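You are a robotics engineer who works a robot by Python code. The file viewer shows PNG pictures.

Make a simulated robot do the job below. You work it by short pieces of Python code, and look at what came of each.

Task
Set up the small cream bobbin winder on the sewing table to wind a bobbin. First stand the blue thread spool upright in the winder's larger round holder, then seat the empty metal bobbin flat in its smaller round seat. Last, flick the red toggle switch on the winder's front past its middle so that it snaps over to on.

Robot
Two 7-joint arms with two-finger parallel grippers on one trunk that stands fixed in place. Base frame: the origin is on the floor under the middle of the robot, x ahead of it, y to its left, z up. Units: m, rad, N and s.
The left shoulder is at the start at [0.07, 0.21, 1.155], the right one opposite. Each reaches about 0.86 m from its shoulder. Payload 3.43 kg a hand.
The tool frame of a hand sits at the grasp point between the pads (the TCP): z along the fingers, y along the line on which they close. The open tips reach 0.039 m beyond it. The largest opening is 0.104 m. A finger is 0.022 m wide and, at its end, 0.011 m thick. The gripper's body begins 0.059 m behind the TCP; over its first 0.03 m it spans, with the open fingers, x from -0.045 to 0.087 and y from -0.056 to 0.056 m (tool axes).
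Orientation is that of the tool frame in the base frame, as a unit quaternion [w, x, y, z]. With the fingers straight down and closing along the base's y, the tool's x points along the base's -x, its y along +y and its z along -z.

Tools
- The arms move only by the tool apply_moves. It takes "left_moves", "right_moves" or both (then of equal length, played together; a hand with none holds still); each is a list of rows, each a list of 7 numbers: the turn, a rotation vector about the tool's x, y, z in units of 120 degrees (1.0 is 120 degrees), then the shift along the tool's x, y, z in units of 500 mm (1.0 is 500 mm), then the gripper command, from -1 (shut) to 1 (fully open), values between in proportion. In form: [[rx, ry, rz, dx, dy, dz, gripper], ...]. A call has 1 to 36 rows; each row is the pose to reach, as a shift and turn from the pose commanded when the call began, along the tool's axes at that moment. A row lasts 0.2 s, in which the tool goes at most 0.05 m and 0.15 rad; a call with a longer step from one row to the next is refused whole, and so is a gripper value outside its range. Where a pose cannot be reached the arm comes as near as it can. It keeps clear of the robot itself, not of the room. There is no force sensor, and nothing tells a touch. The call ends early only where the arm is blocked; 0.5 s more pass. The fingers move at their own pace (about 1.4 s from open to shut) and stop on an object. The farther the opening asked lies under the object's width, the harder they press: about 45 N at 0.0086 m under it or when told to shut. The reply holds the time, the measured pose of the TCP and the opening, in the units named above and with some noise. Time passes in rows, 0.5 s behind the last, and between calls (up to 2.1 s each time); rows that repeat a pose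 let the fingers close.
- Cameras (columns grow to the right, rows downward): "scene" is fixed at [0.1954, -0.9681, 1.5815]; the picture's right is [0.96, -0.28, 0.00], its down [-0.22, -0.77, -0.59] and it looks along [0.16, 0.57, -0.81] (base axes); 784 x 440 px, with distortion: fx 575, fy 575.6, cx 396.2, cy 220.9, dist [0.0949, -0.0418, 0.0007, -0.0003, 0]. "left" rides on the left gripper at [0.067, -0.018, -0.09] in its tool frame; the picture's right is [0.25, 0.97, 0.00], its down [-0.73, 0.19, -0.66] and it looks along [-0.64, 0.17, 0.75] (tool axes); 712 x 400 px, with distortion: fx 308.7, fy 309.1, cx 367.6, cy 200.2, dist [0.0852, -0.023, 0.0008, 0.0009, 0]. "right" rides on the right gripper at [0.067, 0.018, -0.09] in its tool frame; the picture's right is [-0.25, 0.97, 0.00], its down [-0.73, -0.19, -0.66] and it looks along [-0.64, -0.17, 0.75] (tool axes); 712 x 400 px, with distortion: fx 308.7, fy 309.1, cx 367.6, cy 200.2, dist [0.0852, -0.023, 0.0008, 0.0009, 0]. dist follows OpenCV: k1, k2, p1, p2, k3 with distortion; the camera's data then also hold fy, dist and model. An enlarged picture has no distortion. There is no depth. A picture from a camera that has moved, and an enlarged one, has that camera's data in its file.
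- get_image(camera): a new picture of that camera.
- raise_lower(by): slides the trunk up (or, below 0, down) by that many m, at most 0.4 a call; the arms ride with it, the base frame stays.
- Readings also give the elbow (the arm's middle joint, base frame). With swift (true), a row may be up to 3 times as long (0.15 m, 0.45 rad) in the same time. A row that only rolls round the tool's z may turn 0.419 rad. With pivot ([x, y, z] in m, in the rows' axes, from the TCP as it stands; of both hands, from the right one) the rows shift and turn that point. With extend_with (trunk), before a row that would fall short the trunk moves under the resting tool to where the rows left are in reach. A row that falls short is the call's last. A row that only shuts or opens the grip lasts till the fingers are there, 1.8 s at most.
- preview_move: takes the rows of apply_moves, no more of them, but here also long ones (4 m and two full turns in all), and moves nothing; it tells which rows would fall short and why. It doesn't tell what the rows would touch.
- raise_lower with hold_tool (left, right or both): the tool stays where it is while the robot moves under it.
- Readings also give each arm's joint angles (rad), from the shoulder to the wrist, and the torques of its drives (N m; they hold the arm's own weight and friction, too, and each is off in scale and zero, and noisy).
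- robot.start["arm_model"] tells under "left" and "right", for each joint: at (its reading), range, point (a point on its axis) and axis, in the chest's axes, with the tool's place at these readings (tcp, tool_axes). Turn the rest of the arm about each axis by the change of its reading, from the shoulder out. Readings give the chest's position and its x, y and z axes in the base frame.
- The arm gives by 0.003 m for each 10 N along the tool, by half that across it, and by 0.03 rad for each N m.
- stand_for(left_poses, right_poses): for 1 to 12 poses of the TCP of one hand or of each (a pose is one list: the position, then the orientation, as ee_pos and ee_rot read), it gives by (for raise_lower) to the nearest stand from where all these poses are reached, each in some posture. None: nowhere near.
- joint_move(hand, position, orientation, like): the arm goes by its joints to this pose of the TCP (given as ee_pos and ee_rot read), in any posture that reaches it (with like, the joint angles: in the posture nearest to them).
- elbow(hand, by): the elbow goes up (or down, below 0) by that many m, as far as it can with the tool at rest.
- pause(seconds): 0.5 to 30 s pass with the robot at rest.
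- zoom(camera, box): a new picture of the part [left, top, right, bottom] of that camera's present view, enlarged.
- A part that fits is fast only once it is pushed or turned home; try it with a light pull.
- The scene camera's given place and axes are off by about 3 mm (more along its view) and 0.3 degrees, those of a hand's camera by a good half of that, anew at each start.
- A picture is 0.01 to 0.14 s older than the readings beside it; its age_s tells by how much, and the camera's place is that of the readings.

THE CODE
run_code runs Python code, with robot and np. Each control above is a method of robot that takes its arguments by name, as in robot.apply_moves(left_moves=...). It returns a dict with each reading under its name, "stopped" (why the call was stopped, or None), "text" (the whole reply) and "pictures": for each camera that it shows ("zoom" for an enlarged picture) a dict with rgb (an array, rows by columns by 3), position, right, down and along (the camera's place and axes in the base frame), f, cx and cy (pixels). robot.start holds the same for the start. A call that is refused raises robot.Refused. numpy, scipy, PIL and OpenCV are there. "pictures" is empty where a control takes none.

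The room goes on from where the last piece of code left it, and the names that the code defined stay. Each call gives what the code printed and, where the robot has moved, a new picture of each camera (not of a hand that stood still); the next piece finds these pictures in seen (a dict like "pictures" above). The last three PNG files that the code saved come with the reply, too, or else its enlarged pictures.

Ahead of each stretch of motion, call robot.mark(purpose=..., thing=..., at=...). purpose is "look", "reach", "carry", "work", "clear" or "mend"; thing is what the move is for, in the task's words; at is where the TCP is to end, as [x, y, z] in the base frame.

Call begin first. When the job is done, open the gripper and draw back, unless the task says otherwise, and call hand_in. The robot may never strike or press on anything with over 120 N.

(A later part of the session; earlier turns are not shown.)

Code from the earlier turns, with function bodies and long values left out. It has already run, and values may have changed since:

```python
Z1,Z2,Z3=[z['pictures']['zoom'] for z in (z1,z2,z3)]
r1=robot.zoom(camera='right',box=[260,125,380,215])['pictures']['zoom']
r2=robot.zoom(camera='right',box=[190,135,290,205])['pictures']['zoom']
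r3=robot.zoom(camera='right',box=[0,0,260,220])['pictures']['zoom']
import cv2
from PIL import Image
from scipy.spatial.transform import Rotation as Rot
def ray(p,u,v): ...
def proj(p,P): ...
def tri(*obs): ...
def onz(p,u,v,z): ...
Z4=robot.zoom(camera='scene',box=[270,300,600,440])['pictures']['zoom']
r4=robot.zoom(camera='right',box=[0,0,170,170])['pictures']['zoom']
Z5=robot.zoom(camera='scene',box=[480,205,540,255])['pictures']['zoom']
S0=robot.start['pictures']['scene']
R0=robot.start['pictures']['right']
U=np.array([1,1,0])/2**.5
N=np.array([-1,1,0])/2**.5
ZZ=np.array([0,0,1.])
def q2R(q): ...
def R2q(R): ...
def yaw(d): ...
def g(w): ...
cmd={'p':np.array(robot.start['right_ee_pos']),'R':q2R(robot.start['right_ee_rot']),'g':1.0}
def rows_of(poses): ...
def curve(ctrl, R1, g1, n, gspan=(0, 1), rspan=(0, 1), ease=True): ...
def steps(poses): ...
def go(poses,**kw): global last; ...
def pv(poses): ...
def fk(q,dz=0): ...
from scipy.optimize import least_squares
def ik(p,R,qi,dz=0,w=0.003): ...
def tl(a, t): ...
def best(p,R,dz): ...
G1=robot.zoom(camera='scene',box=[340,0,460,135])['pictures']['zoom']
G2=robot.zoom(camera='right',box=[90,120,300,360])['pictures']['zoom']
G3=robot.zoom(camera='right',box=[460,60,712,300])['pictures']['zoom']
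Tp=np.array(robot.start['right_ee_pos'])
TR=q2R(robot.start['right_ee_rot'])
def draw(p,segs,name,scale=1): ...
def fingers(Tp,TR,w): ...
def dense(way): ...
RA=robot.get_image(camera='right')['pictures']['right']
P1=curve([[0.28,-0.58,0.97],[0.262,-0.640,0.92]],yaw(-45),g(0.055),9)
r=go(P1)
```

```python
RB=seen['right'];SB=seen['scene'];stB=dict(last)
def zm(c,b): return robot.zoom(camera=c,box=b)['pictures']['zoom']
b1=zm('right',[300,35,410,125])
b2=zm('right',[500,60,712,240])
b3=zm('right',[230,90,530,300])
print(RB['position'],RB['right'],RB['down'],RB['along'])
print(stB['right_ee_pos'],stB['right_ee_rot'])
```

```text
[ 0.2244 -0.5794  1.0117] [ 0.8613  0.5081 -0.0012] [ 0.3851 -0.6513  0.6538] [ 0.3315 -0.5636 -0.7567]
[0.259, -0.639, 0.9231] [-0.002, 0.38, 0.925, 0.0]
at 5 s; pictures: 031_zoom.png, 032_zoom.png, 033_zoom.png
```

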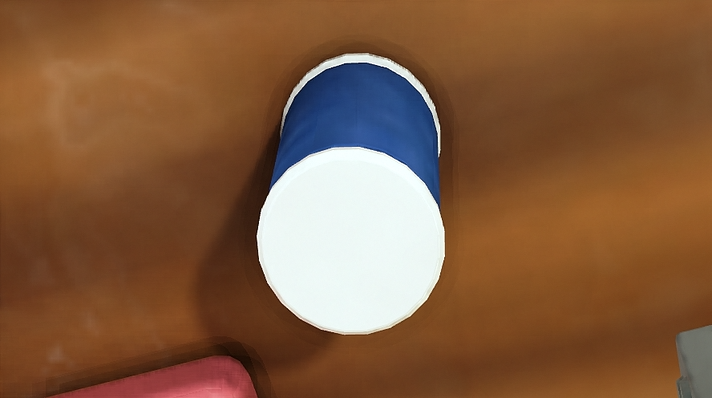

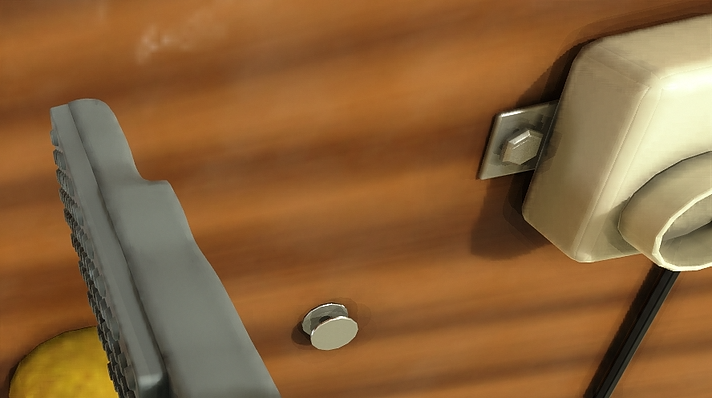

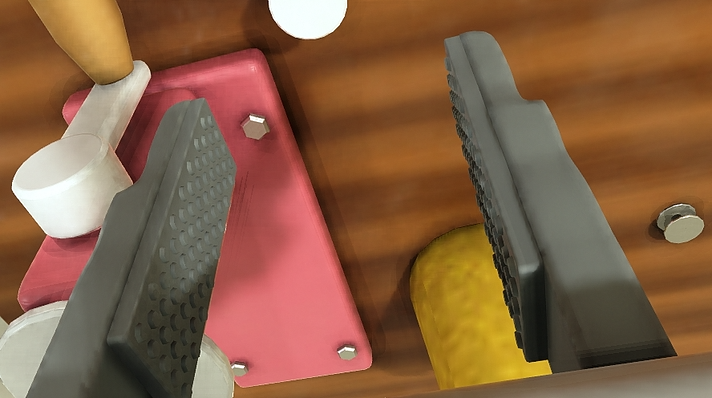

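```python
def st_of(r): return np.array(r['right_ee_pos']),q2R(r['right_ee_rot'])
views={}  # name -> (picture, station) ; station None = scene
stations={'0':st_of(robot.start),'B':st_of(stB)}
for n,p in dict(Z1=Z1,Z2=Z2,Z3=Z3,Z4=Z4,Z5=Z5,S0=S0,G1=G1,SB=SB).items(): views[n]=(p,None)
for n,p in dict(r1=r1,r2=r2,r3=r3,r4=r4,R0=R0,G2=G2,G3=G3).items(): views[n]=(p,'0')
for n,p in dict(b1=b1,b2=b2,b3=b3,RB=RB).items(): views[n]=(p,'B')
obs={'bolt':[('Z1',314,350),('r1',171,113),('b2',521,148)],
'pa':[('Z1',275,358),('r1',167,63),('b2',495,112)],
'pb':[('Z1',336,387),('r1',140,126),('b2',477,179)],
'pk1':[('r4',116,37),('b3',255,129)],
'pk2':[('r4',130,331),('b3',347,354)],
'spool':[('Z2',349.5,147),('b1',351,241)],
'bob':[('Z3',390,186),('b2',334,333)],
'big':[('Z1',389,240),('r1',234,261)],
'small':[('Z5',591,237),('r1',379,285)],
'pl1':[('Z5',394,142),('r1',471,194)],
'ytop':[('Z4',651,304),('r3',155,354)]}
def corr(name,cal):
    p,s=views[name];p=dict(p)
    if s is None: dt,dr=cal['scene'][:3],Rot.from_rotvec(cal['scene'][3:])
    else:
        T=stations[s][1];e=cal.get(s,np.zeros(6))
        dt=T.apply(cal['hand'][:3])+e[:3];dr=Rot.from_rotvec(T.apply(cal['hand'][3:])+e[3:])
    p['position']=p['position']+dt
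    for k in('right','down','along'):p[k]=dr.apply(p[k])
    return p
def bundle(extra=None,nx=0,x0=None):
    names=list(obs);sts=list(stations)
    X0=[tri(*[(views[v][0],a,b) for v,a,b in obs[n]])[0] for n in names]
    def unpack(x):
        cal={'scene':x[:6],'hand':x[6:12]}
        for i,s in enumerate(sts):cal[s]=x[12+6*i:18+6*i]
        k=12+6*len(sts)
        return cal,{n:x[k+3*i:k+3*i+3] for i,n in enumerate(names)},x[k+3*len(names):]
    def f(x):
        cal,P,ex=unpack(x);C={v:corr(v,cal) for v in views}
        res=[cal['scene']/np.r_[[.003]*3,[.005]*3],cal['hand']/np.r_[[.0018]*3,[.003]*3]]
        for s in sts:res.append(cal[s]/np.r_[[.0005]*3,[.002]*3])
        for n in names:
            for v,a,b in obs[n]:res.append((proj(C[v],P[n])[0]-[a,b])/1.5)
        if extra:res.append(extra(C,P,ex,cal))
        return np.concatenate(res)
    x=np.r_[np.zeros(12+6*len(sts)),np.ravel(X0),x0 if nx else []]
    s=least_squares(f,x,x_scale=1e-3,loss='soft_l1',f_scale=2)
    cal,P,ex=unpack(s.x);cov=np.linalg.pinv(s.jac.T@s.jac);sd=unpack(np.sqrt(np.diag(cov)))
    print('cost',s.cost,'n',len(s.fun))
    for k in cal:print(k,cal[k],sd[0][k])
    for n in names:print(n,P[n],sd[1][n],[np.round(proj(corr(v,cal),P[n])[0]-[a,b],1).tolist() for v,a,b in obs[n]])
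    if nx:print('extra',ex,sd[2])
    return cal,P,ex
cal,P,_=bundle()
```

```text
cost 5.732789704317874 n 74
scene [-0.0013 -0.0017 -0.0003 -0.0055  0.0023  0.0006] [0.0025 0.0029 0.0027 0.0033 0.0035 0.0038]
hand [ 0.0008  0.0025 -0.0001 -0.0016  0.0028  0.0008] [0.0015 0.0017 0.0017 0.0025 0.0029 0.0027]
0 [-0.0002 -0.     -0.     -0.0004  0.0012 -0.0003] [0.0005 0.0005 0.0005 0.0018 0.002  0.0018]
B [ 0.0002  0.0001  0.      0.0008 -0.0008 -0.    ] [0.0005 0.0005 0.0005 0.002  0.002  0.0018]
bolt [ 0.4982 -0.5701  0.7604] [0.0026 0.0018 0.0028] [[-0.8, 0.1], [0.5, 0.5], [-0.3, 0.4]]
pa [ 0.4826 -0.566   0.753 ] [0.0025 0.0018 0.0029] [[-0.6, 1.2], [0.5, -0.4], [0.8, 1.0]]
pb [ 0.5035 -0.5869  0.7535] [0.0026 0.0019 0.0029] [[0.9, 0.2], [-0.9, -0.2], [0.6, -1.1]]
pk1 [ 0.2723 -0.7298  0.7725] [0.002  0.0038 0.0051] [[0.0, -0.1], [0.0, 0.1]]
pk2 [ 0.4025 -0.8589  0.7738] [0.0031 0.0051 0.0047] [[-0.3, 0.3], [0.2, -0.5]]
spool [ 0.2593 -0.6518  0.8021] [0.0018 0.0017 0.0029] [[-0.4, 0.1], [0.1, 0.1]]
bob [ 0.5134 -0.6725  0.7637] [0.0026 0.002  0.0029] [[0.3, -0.6], [-1.1, -0.2]]
big [ 0.5327 -0.552   0.8081] [0.0027 0.0019 0.0028] [[0.1, -0.1], [-0.0, -0.1]]
small [ 0.559  -0.5096  0.8033] [0.0028 0.0019 0.0028] [[-0.3, 0.2], [0.3, 0.6]]
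pl1 [ 0.5385 -0.4705  0.7896] [0.0028 0.0019 0.0029] [[0.4, -0.3], [-0.4, -0.9]]
ytop [ 0.4445 -0.7666  0.8734] [0.0023 0.002  0.0026] [[0.0, -0.0], [-0.0, -0.0]]
at 5 s; pictures: none, as the robot has not moved
```

```python
b4=zm('right',[230,130,340,320]);b5=zm('right',[400,95,520,295])
def crop(p,box,name,s=3):
    im=Image.fromarray(p['rgb']).crop(box);im=im.resize((im.width*s,im.height*s),Image.BICUBIC)
    a=np.array(im);a=np.clip((a.astype(float)/255)**0.7*255,0,255).astype(np.uint8)
    for x in range((box[0]//20+1)*20,box[2],20):
        X=int((x-box[0]+.5)*s);cv2.line(a,(X,0),(X,8),(0,255,0),1);cv2.putText(a,str(x),(X-12,20),0,0.35,(0,255,0),1)
    for y in range((box[1]//20+1)*20,box[3],20):
        Y=int((y-box[1]+.5)*s);cv2.line(a,(0,Y),(8,Y),(0,255,0),1);cv2.putText(a,str(y),(10,Y+4),0,0.35,(0,255,0),1)
    if name:Image.fromarray(a).save(name)
    return a
Image.fromarray(np.hstack([crop(b4,(250,0,480,398),None),crop(b5,(250,0,480,398),None)])).save('f1.png')
Image.fromarray(np.hstack([crop(G2,(230,0,460,398),None),crop(G3,(290,0,520,398),None)])).save('f2.png')
SG=zm('scene',[320,270,420,385])
Image.fromarray(SG['rgb']).save('f3.png')
```

```text
at 5 s; pictures: f1.png, f2.png, f3.png
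```

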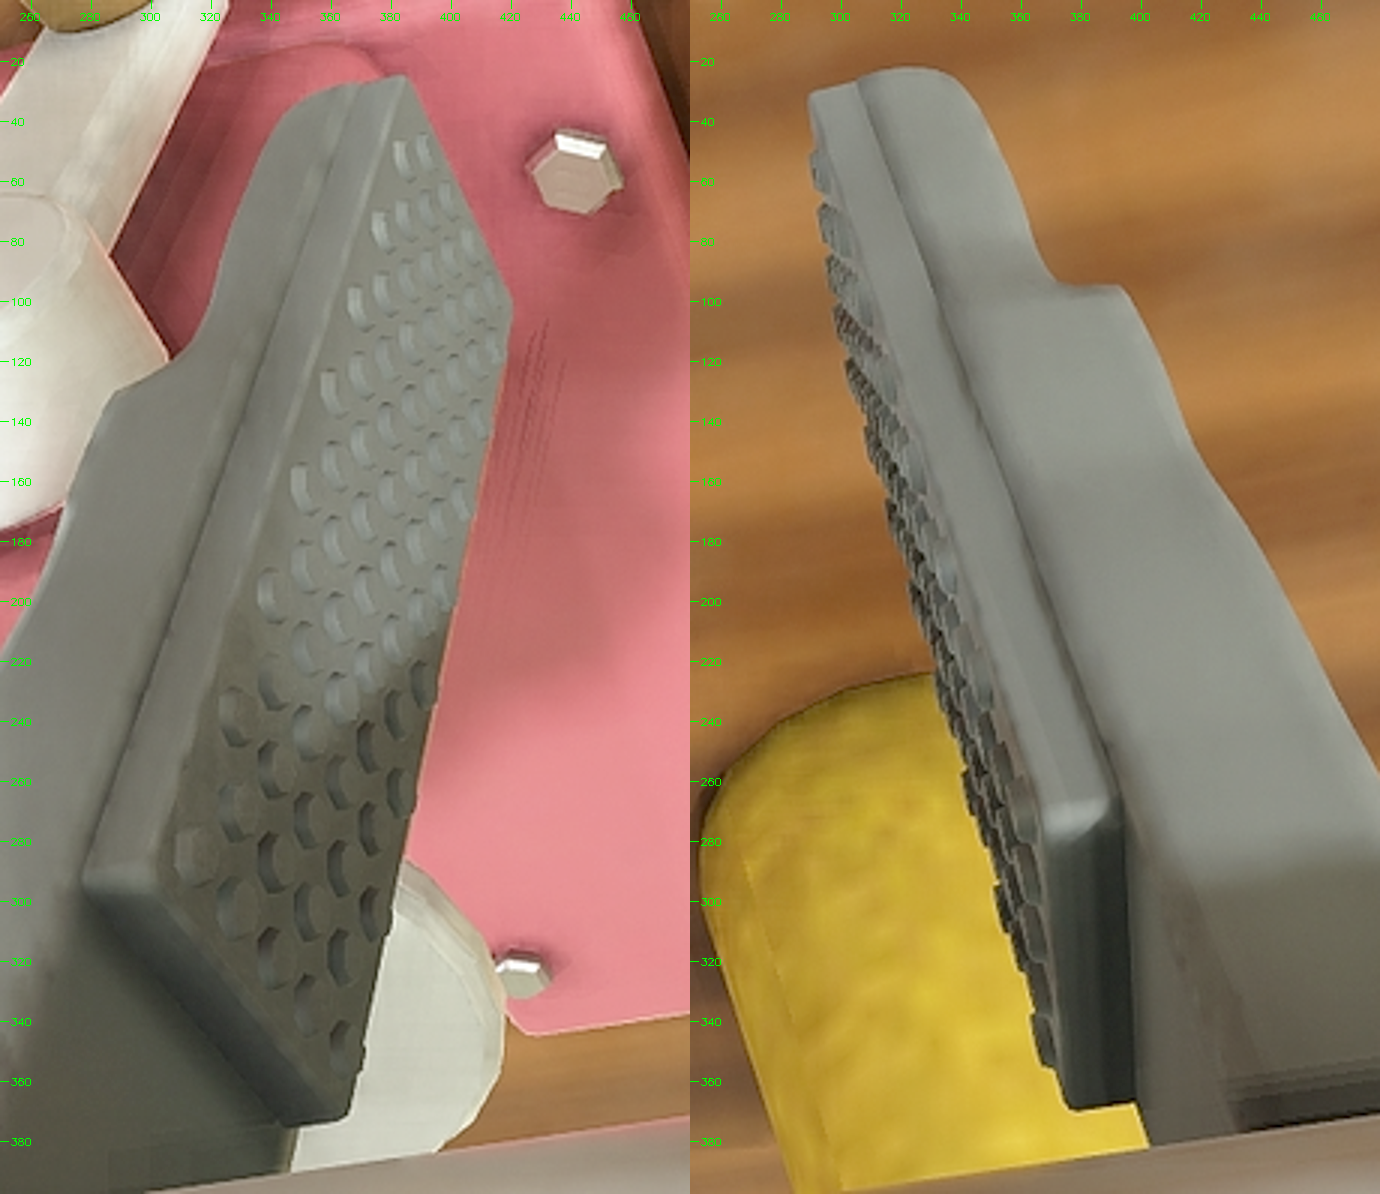

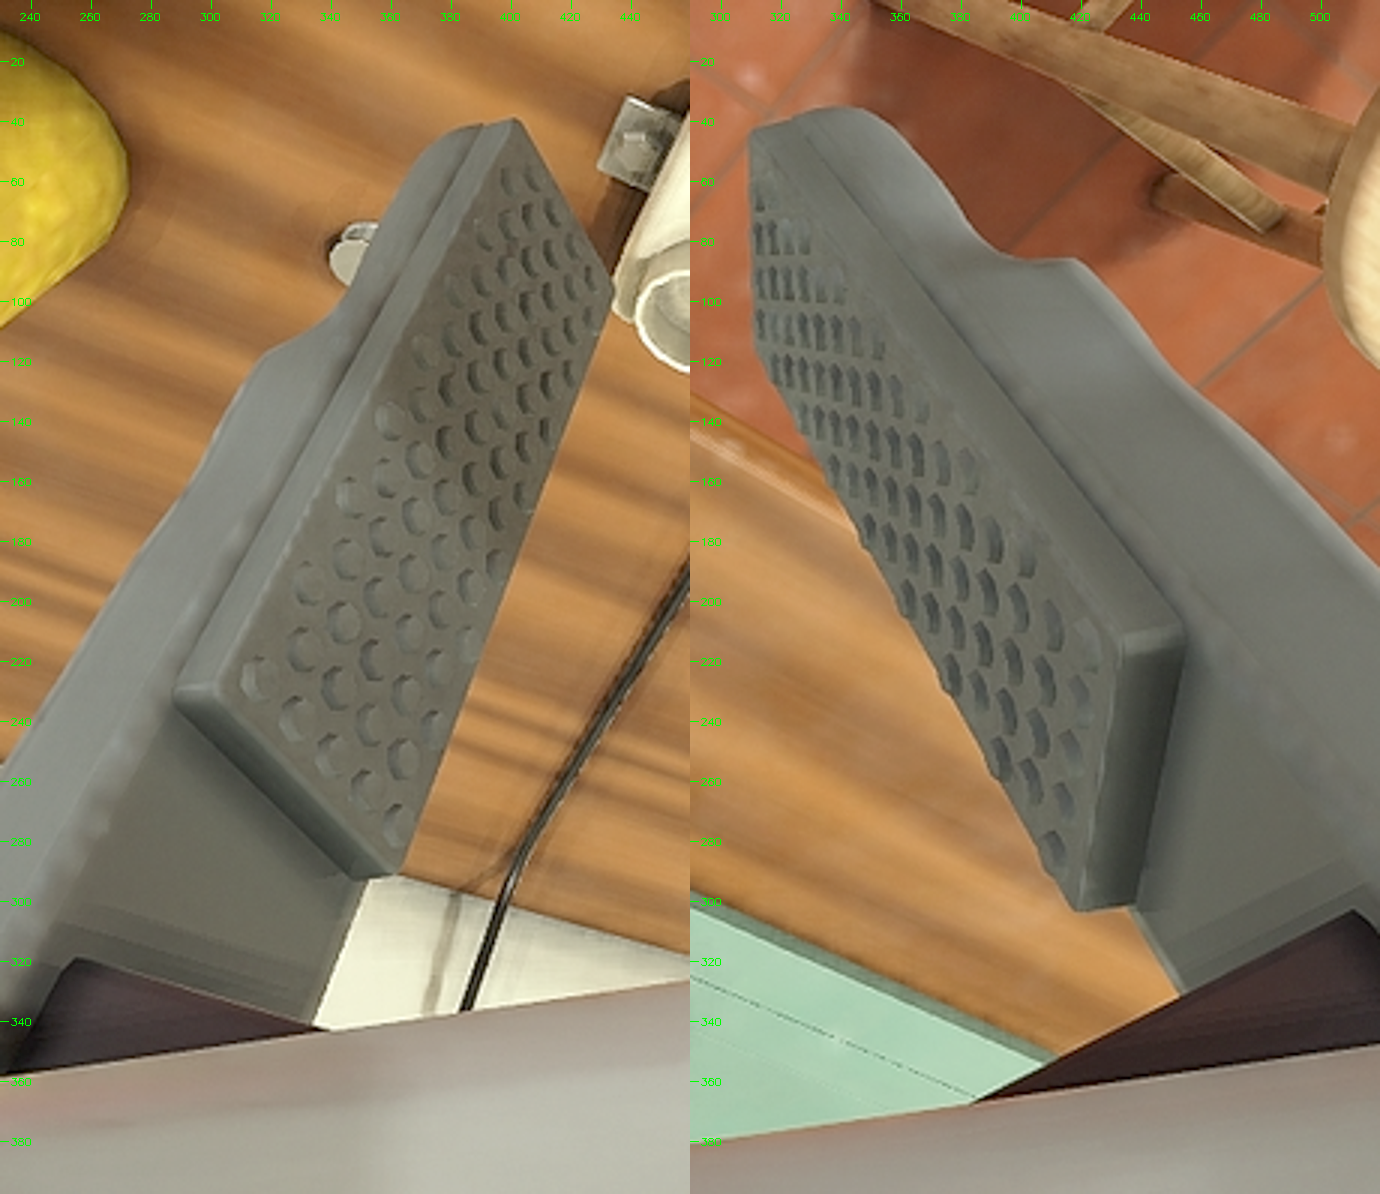

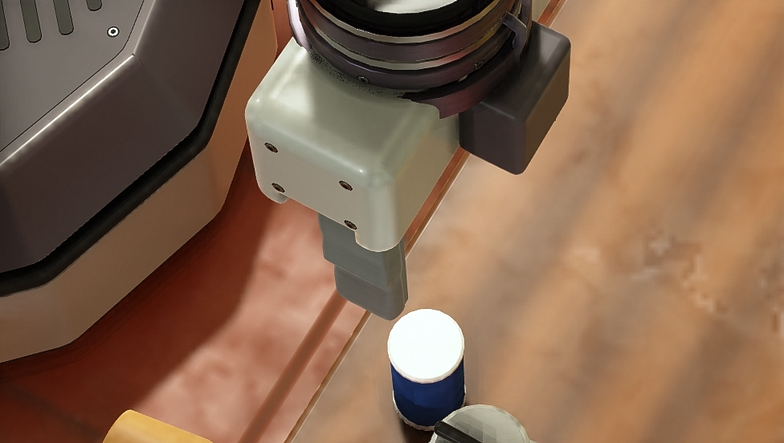

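```python
views['b4']=(b4,'B');views['b5']=(b5,'B');views['SG']=(SG,None)
# (view, station, side, near(+1)/far(-1), tip?, u, v, width)
pads=[('b4','B',-1,1,1,385,25,.055),('b4','B',-1,-1,1,421,101,.055),('b4','B',-1,1,0,302,294,.055),('b4','B',-1,-1,0,365,372,.055),
('b5','B',1,1,1,289,31,.055),('b5','B',1,1,0,368,276,.055),('b5','B',1,-1,0,376,369,.055),
('G2','0',-1,1,1,402,39,.1038),('G2','0',-1,-1,1,435,96,.1038),('G2','0',-1,1,0,302,231,.1038),('G2','0',-1,-1,0,363,290,.1038),
('G3','0',1,1,1,309,44,.1038),('G3','0',1,-1,1,312,116,.1038),('G3','0',1,1,0,433,215,.1038),('G3','0',1,-1,0,419,303,.1038)]
def padres(C,P,ex,cal):
    hwt,hwb,z0,zB,L,dy=ex[:6];out=[]
    for v,s,side,nf,tip,a,b,w in pads:
        z=(z0 if s=='0' else zB)-(0 if tip else L)
        e=cal[s];Tp,T=stations[s];cam=views[v][0]['position']
        X=Tp+T.apply([nf*(hwt if tip else hwb),side*(w/2+dy),z])
        X=cam+e[:3]+Rot.from_rotvec(e[3:]).apply(X-cam)
        out.append((proj(C[v],X)[0]-[a,b])/2.5)
    return np.concatenate(out)
cal,P,ex=bundle(padres,6,[.011,.011,.039,.045,.06,0])
print(np.round(padres({v:corr(v,cal) for v in views},P,ex,cal)*2.5,1))
for s,p in(('0',R0),('B',RB)):
    Tp,T=stations[s];print(T.inv().apply(p['position']-Tp),T.inv().apply(p['along']),T.inv().apply(p['right']))
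```

```text
cost 24.823577678512336 n 104
scene [-0.0022 -0.0002 -0.0013 -0.0029  0.0045  0.0029] [0.0025 0.0027 0.0027 0.003  0.0035 0.0038]
hand [ 0.0051  0.0014 -0.0004 -0.0057  0.002  -0.0006] [0.001  0.0004 0.0017 0.0023 0.0026 0.0023]
0 [-0.0001  0.0001  0.     -0.0001  0.0006  0.0003] [0.0005 0.0005 0.0005 0.0017 0.0018 0.0018]
B [ 0.0002 -0.0001  0.      0.0004 -0.0004 -0.0008] [0.0005 0.0005 0.0005 0.0019 0.0019 0.0019]
bolt [ 0.4933 -0.5674  0.7632] [0.0017 0.0013 0.0027] [[-0.7, -0.0], [0.5, 0.3], [-0.4, 0.5]]
pa [ 0.4778 -0.5633  0.7558] [0.0017 0.0013 0.0027] [[-0.5, 1.0], [0.5, -0.6], [0.8, 1.1]]
pb [ 0.4987 -0.5841  0.7563] [0.0018 0.0013 0.0027] [[1.0, 0.0], [-0.9, -0.3], [0.5, -1.1]]
pk1 [ 0.2693 -0.7269  0.7734] [0.0013 0.0034 0.0051] [[0.2, -0.5], [0.1, 0.5]]
pk2 [ 0.3993 -0.8557  0.7743] [0.0026 0.0048 0.0047] [[-0.5, 0.5], [0.3, -0.9]]
spool [ 0.2558 -0.6488  0.8036] [0.0009 0.0013 0.0028] [[-0.1, 0.1], [0.0, 0.0]]
bob [ 0.5088 -0.6693  0.766 ] [0.0018 0.0015 0.0028] [[0.3, -0.7], [-1.3, -0.2]]
big [ 0.5276 -0.5496  0.8108] [0.0018 0.0013 0.0026] [[-0.1, 0.1], [0.0, 0.1]]
small [ 0.5536 -0.5074  0.8063] [0.0019 0.0013 0.0027] [[-0.4, 0.3], [0.4, 0.9]]
pl1 [ 0.5331 -0.4685  0.7929] [0.0019 0.0012 0.0028] [[0.3, -0.3], [-0.4, -0.8]]
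ytop [ 0.4406 -0.7633  0.8744] [0.0016 0.0017 0.0025] [[-0.3, 0.2], [0.1, 0.4]]
extra [0.0105 0.0103 0.0419 0.034  0.0694 0.0007] [0.0003 0.0003 0.0023 0.0023 0.001  0.0005]
[-2.3  0.6 -2.6  1.1 -3.1 -0.5 -2.   0.8 -3.9  1.1 -4.2 -0.5 -3.7 -0.4
  3.4 -1.2  2.6 -1.   6.7 -0.4  3.6  0.3  2.8 -1.1  1.2 -0.8  6.   1.2
  4.3 -0.8]
[ 0.0671  0.016  -0.0892] [-0.6372 -0.1643  0.753 ] [-0.2517  0.9678 -0.0017]
[ 0.0668  0.0179 -0.0884] [-0.6348 -0.1666  0.7546] [-0.2554  0.9668 -0.0012]
at 5 s; pictures: none, as the robot has not moved
```

```python
rs=[robot.get_image(camera='right') for i in range(6)]
print(rs[0]['text'])
for r in rs:
    p=r['pictures']['right'];print(r.get('right_ee_pos'),r.get('right_ee_rot'),p['position'],p['along'],p['right'])
print(b1['position'],b4['position'],RA['position'],r1['position'])
```

```text
taken
None None [ 0.2244 -0.5794  1.0117] [ 0.3315 -0.5636 -0.7567] [ 0.8613  0.5081 -0.0012]
None None [ 0.2244 -0.5794  1.0117] [ 0.3315 -0.5636 -0.7567] [ 0.8613  0.5081 -0.0012]
None None [ 0.2244 -0.5794  1.0117] [ 0.3315 -0.5636 -0.7567] [ 0.8613  0.5081 -0.0012]
None None [ 0.2244 -0.5794  1.0117] [ 0.3315 -0.5636 -0.7567] [ 0.8613  0.5081 -0.0012]
None None [ 0.2244 -0.5794  1.0117] [ 0.3315 -0.5636 -0.7567] [ 0.8613  0.5081 -0.0012]
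None None [ 0.2244 -0.5794  1.0117] [ 0.3315 -0.5636 -0.7567] [ 0.8613  0.5081 -0.0012]
[ 0.2244 -0.5794  1.0117] [ 0.2244 -0.5794  1.0117] [ 0.2839 -0.3711  1.0598] [ 0.2846 -0.3733  1.1775]
at 5 s; pictures: none, as the robot has not moved
```

```python
CP=np.array([0.067,0.0177,-0.090])
al=np.array([-0.636,-0.1655,0.7538]);al/=np.linalg.norm(al)
ri=np.array([-0.2535,0.9673,0.0]);ri-=al*(ri@al);ri/=np.linalg.norm(ri);dn=np.cross(al,ri)
CM=Rot.from_matrix(np.stack([ri,dn,al],1))
def camR(p): return Rot.from_matrix(np.stack([p['right'],p['down'],p['along']],1))
def mkst(r,p):
    Tp,T=st_of(r);T2=camR(p)*CM.inv()
    Tm=T*Rot.from_rotvec((T.inv()*T2).as_rotvec()*0.5)
    Tp2=p['position']-Tm.apply(CP)
    print('station diff',Tp2-Tp,(T2*T.inv()).as_rotvec())
    return (Tp+Tp2)/2,Tm
stations={'0':mkst(robot.start,R0),'B':mkst(stB,RB)}
def stpose(s,cal):
    Tp,T=stations[s];e=cal.get(s,np.zeros(6))
    return Tp+e[:3],Rot.from_rotvec(e[3:])*T
def corr(name,cal):
    p,s=views[name];p=dict(p)
    if s is None:
        p['position']=p['position']+cal['scene'][:3];M=(Rot.from_rotvec(cal['scene'][3:])*camR(p)).as_matrix()
    else:
        Tp,T=stpose(s,cal)
        p['position']=Tp+T.apply(CP+cal['hand'][:3]);M=(T*Rot.from_rotvec(cal['hand'][3:])*CM).as_matrix()
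    p['right'],p['down'],p['along']=M.T
    return p
def padres(C,P,ex,cal):
    hwt,hwb,z0,sl,L,dy=ex[:6];out=[]
    for v,s,side,nf,tip,a,b,w in pads:
        z=z0-sl*(0.104-w)-(0 if tip else L)
        Tp,T=stpose(s,cal)
        out.append((proj(C[v],Tp+T.apply([nf*(hwt if tip else hwb),side*(w/2+dy),z]))[0]-[a,b])/2.5)
    return np.r_[np.concatenate(out),(z0-0.039)/0.001]
cal,P,ex=bundle(padres,6,[.011,.011,.039,.16,.06,0])
print(np.round(padres({v:corr(v,cal) for v in views},P,ex,cal)*2.5,1))
```

```text
station diff [-0.     -0.0016 -0.0008] [ 0.0006 -0.0013  0.0012]
station diff [ 0.0002  0.0001 -0.0017] [ 0.0012  0.0003 -0.0027]
cost 8.380691701839659 n 105
scene [-0.0024 -0.0011 -0.0007 -0.0039  0.0044  0.0014] [0.0025 0.0027 0.0026 0.003  0.0035 0.0037]
hand [ 0.0036  0.001  -0.0004 -0.0025  0.0028  0.0018] [0.0007 0.0003 0.0012 0.0019 0.0026 0.0023]
0 [-0.0001  0.0001 -0.     -0.0001  0.0011  0.0001] [0.0005 0.0005 0.0005 0.0017 0.0019 0.0018]
B [ 0.0002 -0.      0.0001  0.0006 -0.0007 -0.0007] [0.0005 0.0005 0.0005 0.002  0.0019 0.0019]
bolt [ 0.4938 -0.5694  0.7631] [0.0016 0.0011 0.0023] [[-0.8, 0.0], [0.6, 0.3], [-0.3, 0.6]]
pa [ 0.4784 -0.5653  0.7557] [0.0015 0.0011 0.0023] [[-0.6, 1.1], [0.5, -0.6], [0.9, 1.2]]
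pb [ 0.4991 -0.5862  0.7562] [0.0016 0.0012 0.0023] [[0.9, 0.1], [-0.8, -0.3], [0.6, -0.9]]
pk1 [ 0.269  -0.7282  0.775 ] [0.0012 0.0033 0.0047] [[0.0, -0.1], [0.0, 0.1]]
pk2 [ 0.3983 -0.8564  0.7766] [0.0025 0.0047 0.0043] [[-0.4, 0.4], [0.2, -0.6]]
spool [ 0.2561 -0.6507  0.8041] [0.0008 0.0011 0.0025] [[-0.3, 0.1], [0.1, 0.0]]
bob [ 0.5092 -0.6714  0.7661] [0.0016 0.0014 0.0023] [[0.3, -0.7], [-1.2, -0.2]]
big [ 0.5283 -0.5516  0.8106] [0.0016 0.0012 0.0022] [[0.0, -0.0], [-0.0, -0.0]]
small [ 0.5544 -0.5093  0.806 ] [0.0017 0.0011 0.0023] [[-0.3, 0.3], [0.3, 0.7]]
pl1 [ 0.5339 -0.4704  0.7925] [0.0017 0.0011 0.0024] [[0.4, -0.4], [-0.4, -0.9]]
ytop [ 0.4407 -0.7654  0.8751] [0.0015 0.0016 0.0021] [[-0.2, 0.1], [0.1, 0.3]]
extra [0.0104 0.0101 0.039  0.1861 0.0681 0.0002] [0.0003 0.0002 0.0009 0.0064 0.0007 0.0003]
[ 0.7 -0.2  0.2  0.6 -0.2 -1.1  0.7  0.5 -0.4  0.8 -0.3  0.1 -0.3  0.5
 -0.2 -0.  -0.6 -0.   0.3 -0.5 -2.   0.1  0.6 -0.9 -0.5 -0.5  0.6  0.8
  0.2 -0.9  0.1]
at 5 s; pictures: none, as the robot has not moved
```

```python
C={v:corr(v,cal) for v in views}
def tipz(w): return 0.039-0.186*(0.104-w)
def plane(p,a,b):
    o,d1=ray(p,*a);_,d2=ray(p,*b);n=np.cross(d1,d2);return n/np.linalg.norm(n),o
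n1,o1=plane(C['Z2'],(50,237),(235,345));n2,o2=plane(C['RB'],(180,0),(249,125))
d=np.cross(n1,n2);d/=np.linalg.norm(d);print('dir',d)
for nn in(-0.58,-0.68):
    X=np.linalg.solve(np.array([n1,n2,N]),[n1@o1,n2@o2,nn]);print('handle',X,X@U)
X,e=tri((C['Z2'],250,300),(C['RB'],222,177));print('hub',X,X@U,X@N,e)
X,e=tri((C['Z2'],403,358),(C['RB'],250,280));print('disk',X,X@U,X@N,e)
print('spool u n',P['spool']@U,P['spool']@N)
def circ(c,r,n=48):
    a=np.linspace(0,2*np.pi,n+1);return np.array(c)+r*np.stack([np.cos(a),np.sin(a),0*a],1)
def fitcyl(view,pts,c0,z,r0):
    Q=np.array([onz(C[view],a,b,z) for a,b in pts])[:,:2]
    s=least_squares(lambda x:np.linalg.norm(Q-x[:2],axis=1)-x[2],[c0[0],c0[1],r0]);return s.x,np.abs(s.fun).max()
print(fitcyl('b1',[(257,240),(445,240),(350,146),(352,335),(284,175),(418,175),(287,308),(418,307)],P['spool'],0.804,0.014))
for z in(0.75,0.753,0.756):print(z,fitcyl('b1',[(358,53),(282,125),(441,140),(305,75),(415,76)],P['spool'],z,0.014))
sp=P['spool'];bg=P['big'];sm=P['small']
draw(C['Z1'],[(circ(bg,.0197),(255,0,0)),(circ(bg,.0175),(0,255,0)),(circ(bg-[0,0,.021],.0197),(255,0,0)),(circ(bg-[0,0,.019],.0175),(0,0,255)),(circ(sm,.016),(255,0,0)),(circ(sm,.014),(0,255,0)),(circ(sm-[0,0,.01],.014),(0,0,255)),(circ(sm-[0,0,.016],.016),(255,0,0))],'o1.png',2)
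draw(C['r1'],[(circ(bg,.0197),(255,0,0)),(circ(bg,.0175),(0,255,0)),(circ(bg-[0,0,.021],.0197),(255,0,0)),(circ(bg-[0,0,.019],.0175),(0,0,255)),(circ(sm,.016),(255,0,0)),(circ(sm,.014),(0,255,0)),(circ(sm-[0,0,.01],.014),(0,0,255)),(circ(sm-[0,0,.016],.016),(255,0,0))],'o2.png',2)
```

```text
dir [-0.6984  0.7157 -0.0092]
handle [ 0.1545 -0.6657  0.7996] -0.361493974582749
handle [ 0.2244 -0.7373  0.8005] -0.36271486305455436
hub [ 0.205  -0.7169  0.8612] -0.3619999453248657 -0.6518846031841992 [0.0006, 0.0006]
disk [ 0.2453 -0.7599  0.8942] -0.3638686937135858 -0.7108441444114586 [0.0016, 0.0016]
spool u n -0.2790594038262293 -0.6411977522780664
(array([ 0.2564, -0.6512,  0.0142]), np.float64(0.00020103900156387758))
0.75 (array([ 0.2573, -0.6527,  0.0144]), np.float64(5.453511243939946e-05))
0.753 (array([ 0.2569, -0.6518,  0.0142]), np.float64(5.391337935444461e-05))
0.756 (array([ 0.2565, -0.651 ,  0.014 ]), np.float64(5.3288860189246515e-05))
at 5 s; pictures: o1.png, o2.png
```

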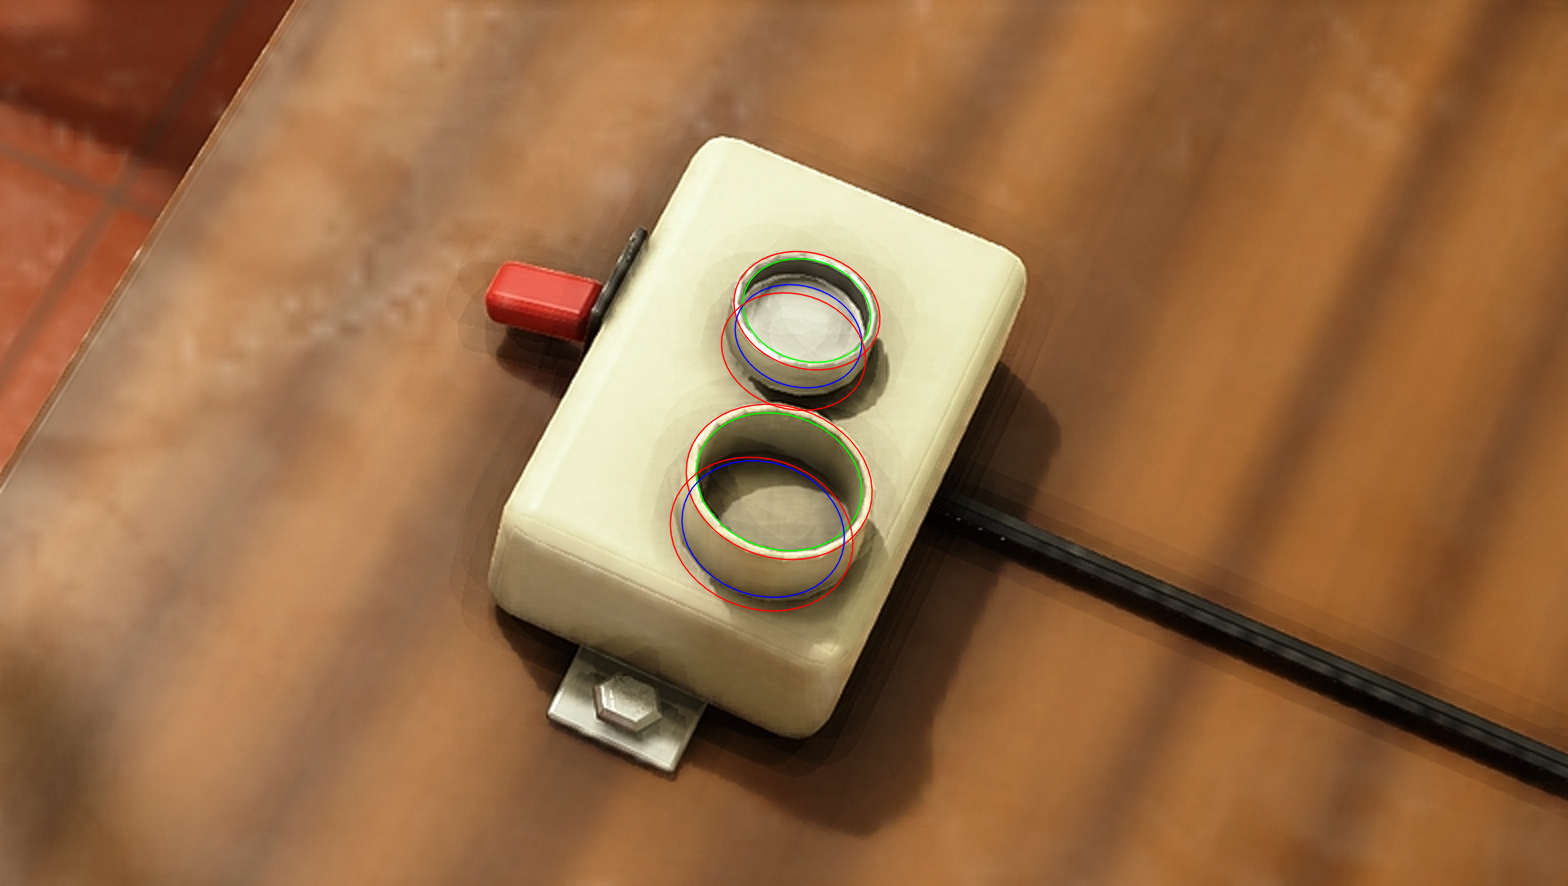

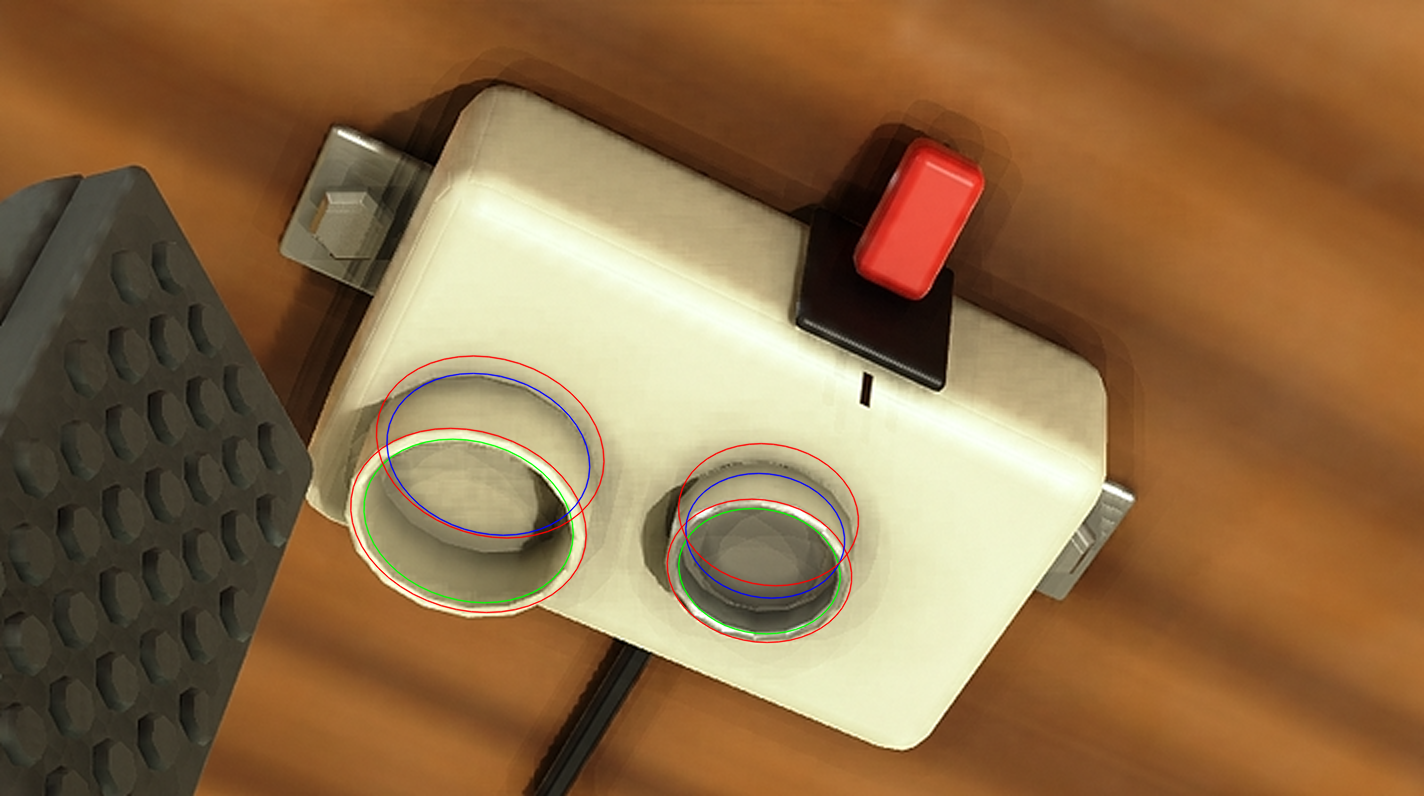

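```python
Tp,T=stpose('B',cal)
def box(x0,x1,y0,y1,z): return Tp+T.apply([[x0,y0,z],[x1,y0,z],[x1,y1,z],[x0,y1,z],[x0,y0,z]])
draw(C['SG'],[(box(-.024,.024,-.056,.056,-.059),(255,0,0)),(box(-.024,.024,-.056,.056,-.11),(255,0,0)),(box(-.045,-.024,-.02,.02,-.08),(0,255,0))],'o1.png',1.5)
dk=np.array([0.2453,-0.7599,0.8942])
draw(C['RB'],[(circ(dk,.038),(255,0,0))],'o2.png',2)
draw(C['Z2'],[(circ(dk,.038),(255,0,0))],'o3.png',1)
```

```text
at 5 s; pictures: o1.png, o2.png, o3.png
```

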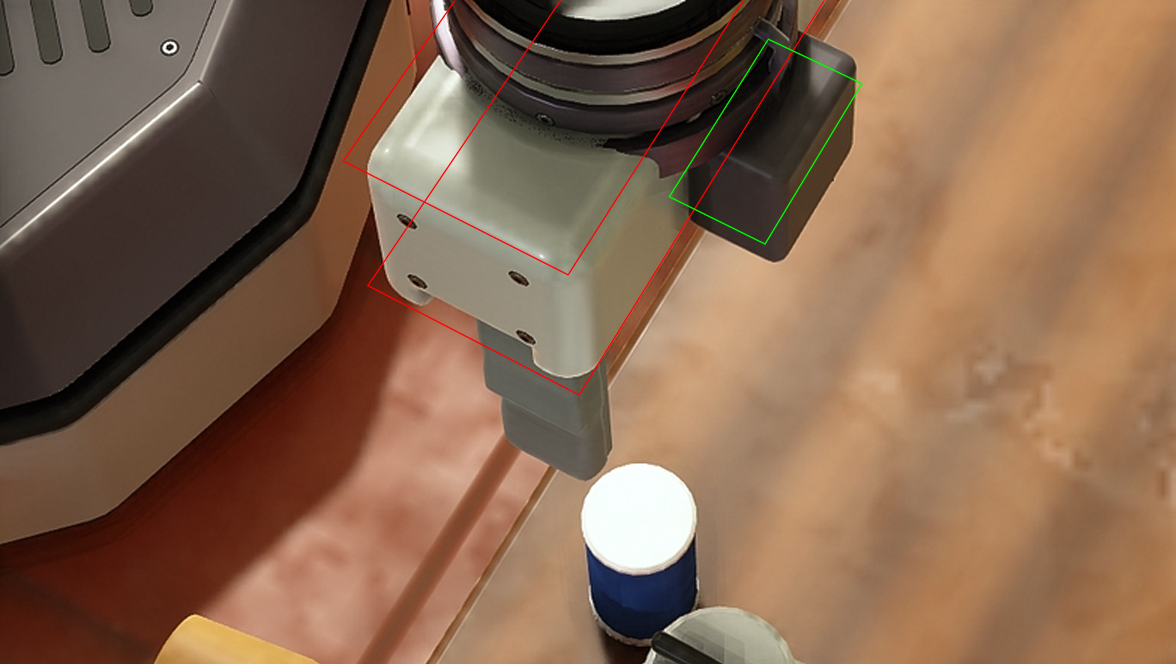

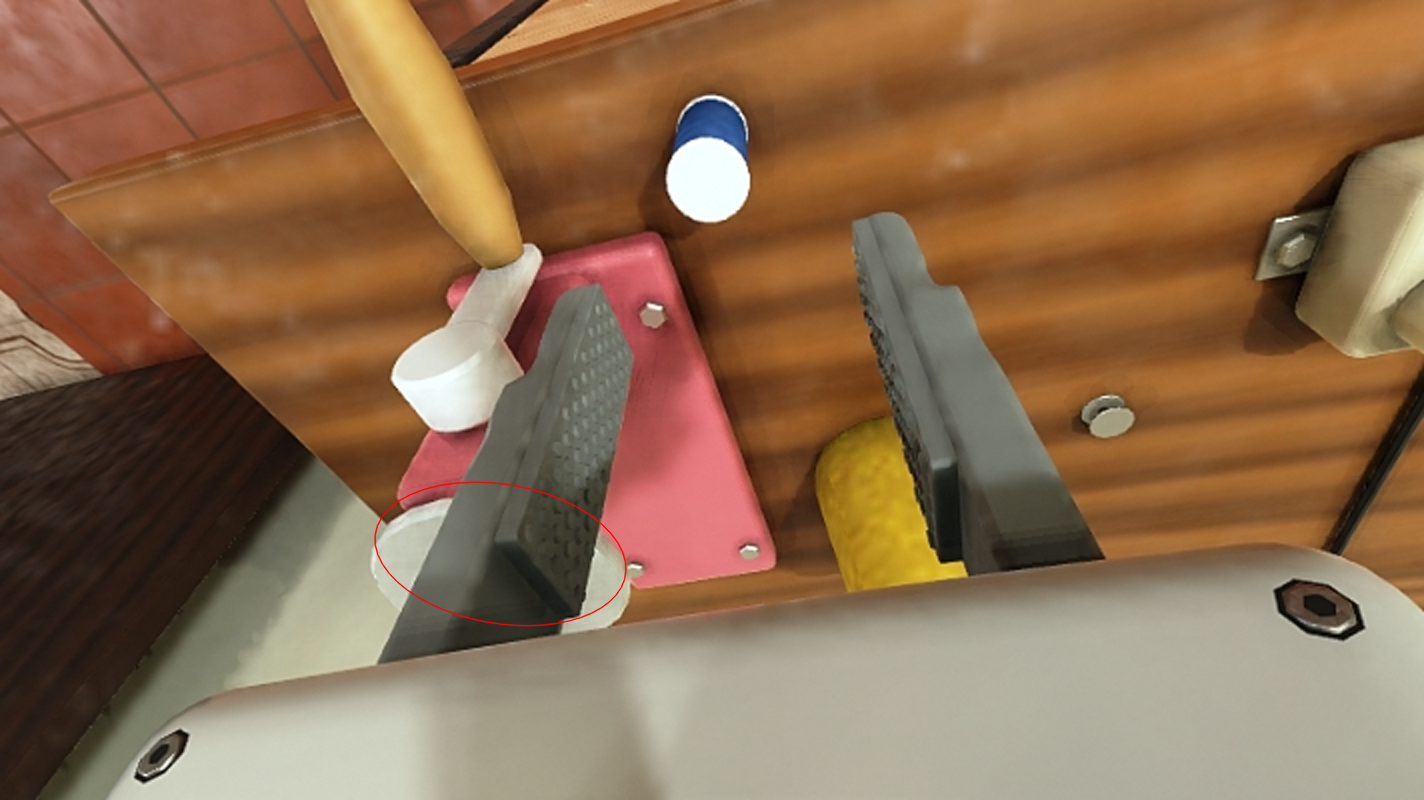

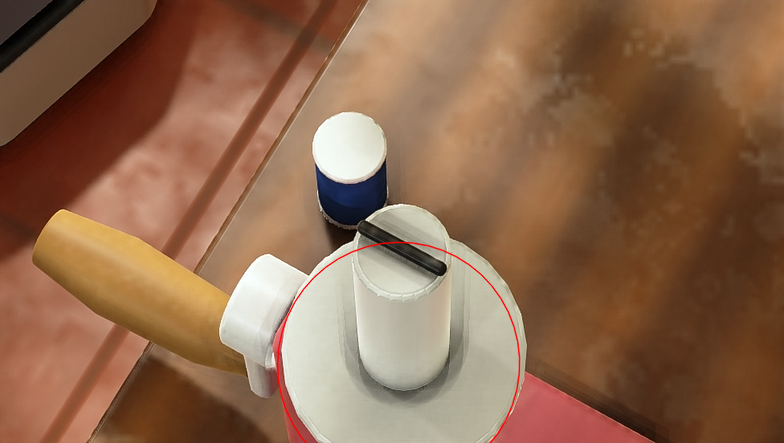

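```python
robot.mark(purpose='reach',thing='blue thread spool',at=[0.2564,-0.651,0.810])
cmd['p']=stpose('B',cal)[0].copy()
tgt=np.array([0.2564,-0.651,0.810])
Pd=curve([[0.2564,-0.651,0.885],tgt],yaw(-45),g(0.046),7)
Pd+=[(tgt,yaw(-45),g(0.022))]
print(steps(Pd))
r=go(Pd)
```

```text
(np.float64(0.02207513973075511), 1.1102233172372892e-16)
stopped None t 7.8 pos [0.2592, -0.6514, 0.8073] err [ 0.0028 -0.0004 -0.0027] rot err [-0.0003  0.0045  0.0058] w 0.0265
q [0.209, 1.997, -0.709, 1.618, -1.075, 0.391, 2.302] tq [5.14, 19.43, 5.45, -1.98, -0.09, 0.01, 0.01] elbow [0.0622, -0.5422, 1.1644] chest [0.0031, -0.0036, 1.0344]
at 8 s; pictures: scene, right
```

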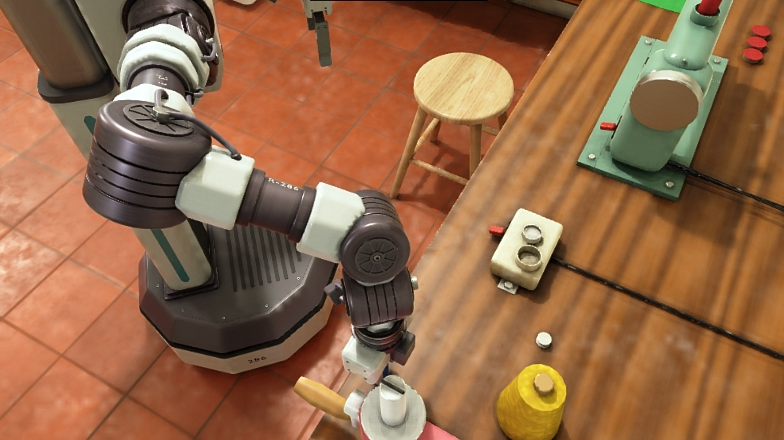

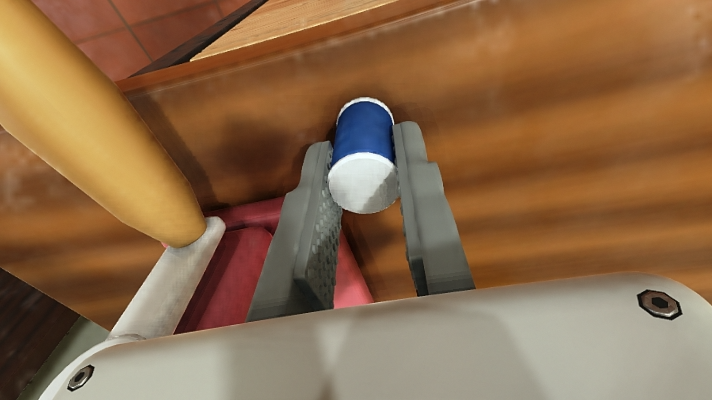

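```python
cmd['p']=cmd['p']+np.array([0.262,-0.640,0.92])-stpose('B',cal)[0]
print('true cmd',cmd['p'])
RC=seen['right'];stations['C']=mkst(last,RC);print(stations['C'][0])
c1=zm('right',[290,85,450,225]);views['c1']=(c1,'C');views['RC']=(RC,'C')
C={v:corr(v,cal) for v in views}
Tp,T=stpose('C',cal)
def fing(Tp,T,w):
    segs=[];z=tipz(w)
    for s in (1,-1):
        y=s*w/2
        segs.append((Tp+T.apply([[.0103,y,z-.068],[.0103,y,z],[-.0103,y,z],[-.0103,y,z-.068]]),(0,255,0)))
    return segs
s0=np.array([0.2564,-0.651,0.804])
draw(C['c1'],fing(Tp,T,.0265)+[(circ(s0,.0142),(255,0,0)),(circ(s0-[0,0,.049],.0142),(255,0,0))],'o1.png',2)
```

```text
true cmd [ 0.2591 -0.652   0.8077]
station diff [-0.0004 -0.0003 -0.0007] [-0.0014 -0.0008 -0.0028]
[ 0.259  -0.6516  0.807 ]
at 8 s; pictures: o1.png
```

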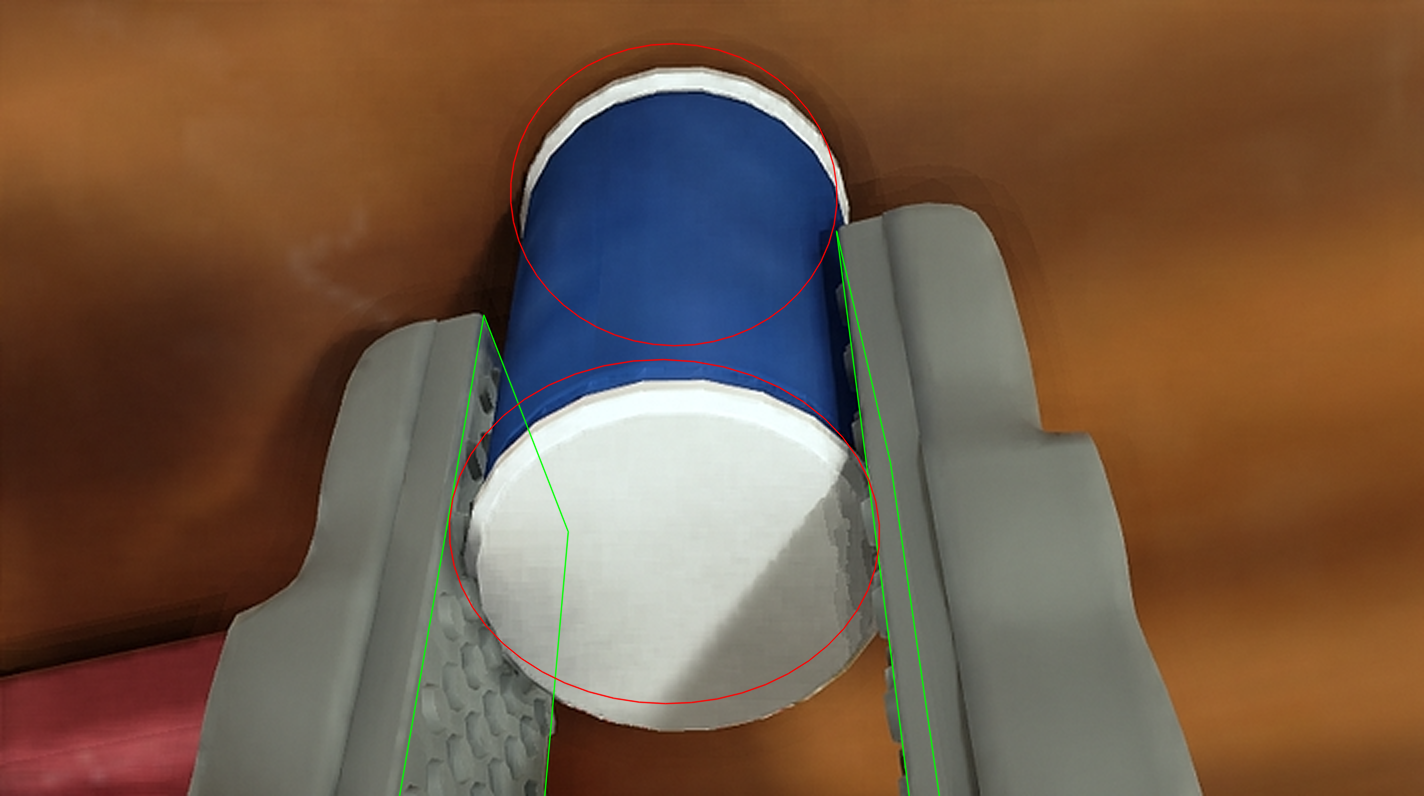

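```python
top=np.array([(680,379),(600,388),(530,415),(760,388),(830,423),(680,731),(600,719),(770,715),(840,675),(540,686),(467,540)])/2-0.25
bot=np.array([(685,67),(600,88),(545,142),(521,215),(770,88),(825,147),(848,212)])/2-0.25
def cres(p,pts,c,r,ax=ZZ):
    out=[]
    for a,b in pts:
        o,d=ray(p,a,b);X=o+d*((np.array(c)-o)@ax)/(d@ax);out.append(np.linalg.norm(X-c)-r)
    return np.array(out)
for r_ in(0.014,0.0142):
    s=least_squares(lambda x:np.r_[cres(C['c1'],top,x[:3],r_),cres(C['c1'],bot,np.r_[x[:2],x[3]],r_)],[*s0,0.755])
    print(r_,s.x,np.abs(s.fun).max(),T.inv().apply(s.x[:3]-Tp))
spC=s.x
off=spC[:2]-Tp[:2];print('offset',off,'bottom under TCP',Tp[2]-spC[3])
hov=np.r_[P['big'][:2]-off,0.8106+0.052+0.022]
print(hov)
Pc=curve([[0.259,-0.652,0.90],[0.33,-0.60,0.93],[hov[0]-0.03,hov[1]-0.012,0.94],hov],yaw(-45),g(0.022),14)
print(steps(Pc));print(np.array([p[0] for p in Pc]));pv(Pc)
```

```text
0.014 [ 0.2565 -0.649   0.8085  0.7635] 0.000509478507718323 [ 0.0035  0.0001 -0.0016]
0.0142 [ 0.257  -0.6499  0.8073  0.7616] 0.0005167567752948684 [ 0.0026 -0.0002 -0.0003]
offset [-0.0019  0.0017] bottom under TCP 0.04534199620942991
[ 0.5302 -0.5532  0.8846]
(np.float64(0.034745520956612715), 0.0)
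[[ 0.2596 -0.6517  0.8195]
 [ 0.2623 -0.6499  0.8367]
 [ 0.2701 -0.6452  0.8575]
 [ 0.2856 -0.637   0.8782]
 [ 0.3089 -0.6261  0.8953]
 [ 0.3375 -0.6142  0.9078]
 [ 0.3692 -0.6024  0.9158]
 [ 0.4019 -0.5913  0.9198]
 [ 0.4338 -0.5813  0.9204]
 [ 0.4634 -0.5726  0.9177]
 [ 0.4891 -0.5654  0.912 ]
 [ 0.5094 -0.5597  0.9037]
 [ 0.5232 -0.5557  0.8938]
 [ 0.5302 -0.5532  0.8846]]
every row is in reach
at 8 s; pictures: scene
```

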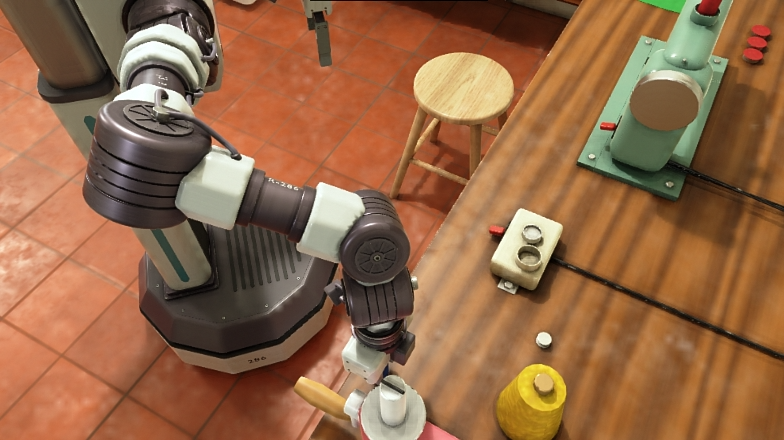

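```python
robot.mark(purpose='carry',thing='blue thread spool',at=[0.530,-0.553,0.845])
r=go(Pc)
RD_=seen_r=r['pictures'].get('right')
print(list(r['pictures']))
```

```text
stopped None t 11.1 pos [0.5281, -0.5524, 0.885] err [-0.0021  0.0008  0.0004] rot err [ 0.0055 -0.0023  0.0032] w 0.0265
q [-0.869, 2.44, 0.195, 1.052, -1.016, 0.864, 2.588] tq [18.45, 9.11, 2.84, -4.01, -0.03, -0.14, 0.01] elbow [0.2995, -0.4379, 1.1873] chest [0.0032, -0.0026, 1.0351]
[]
at 11 s; pictures: scene, right
```

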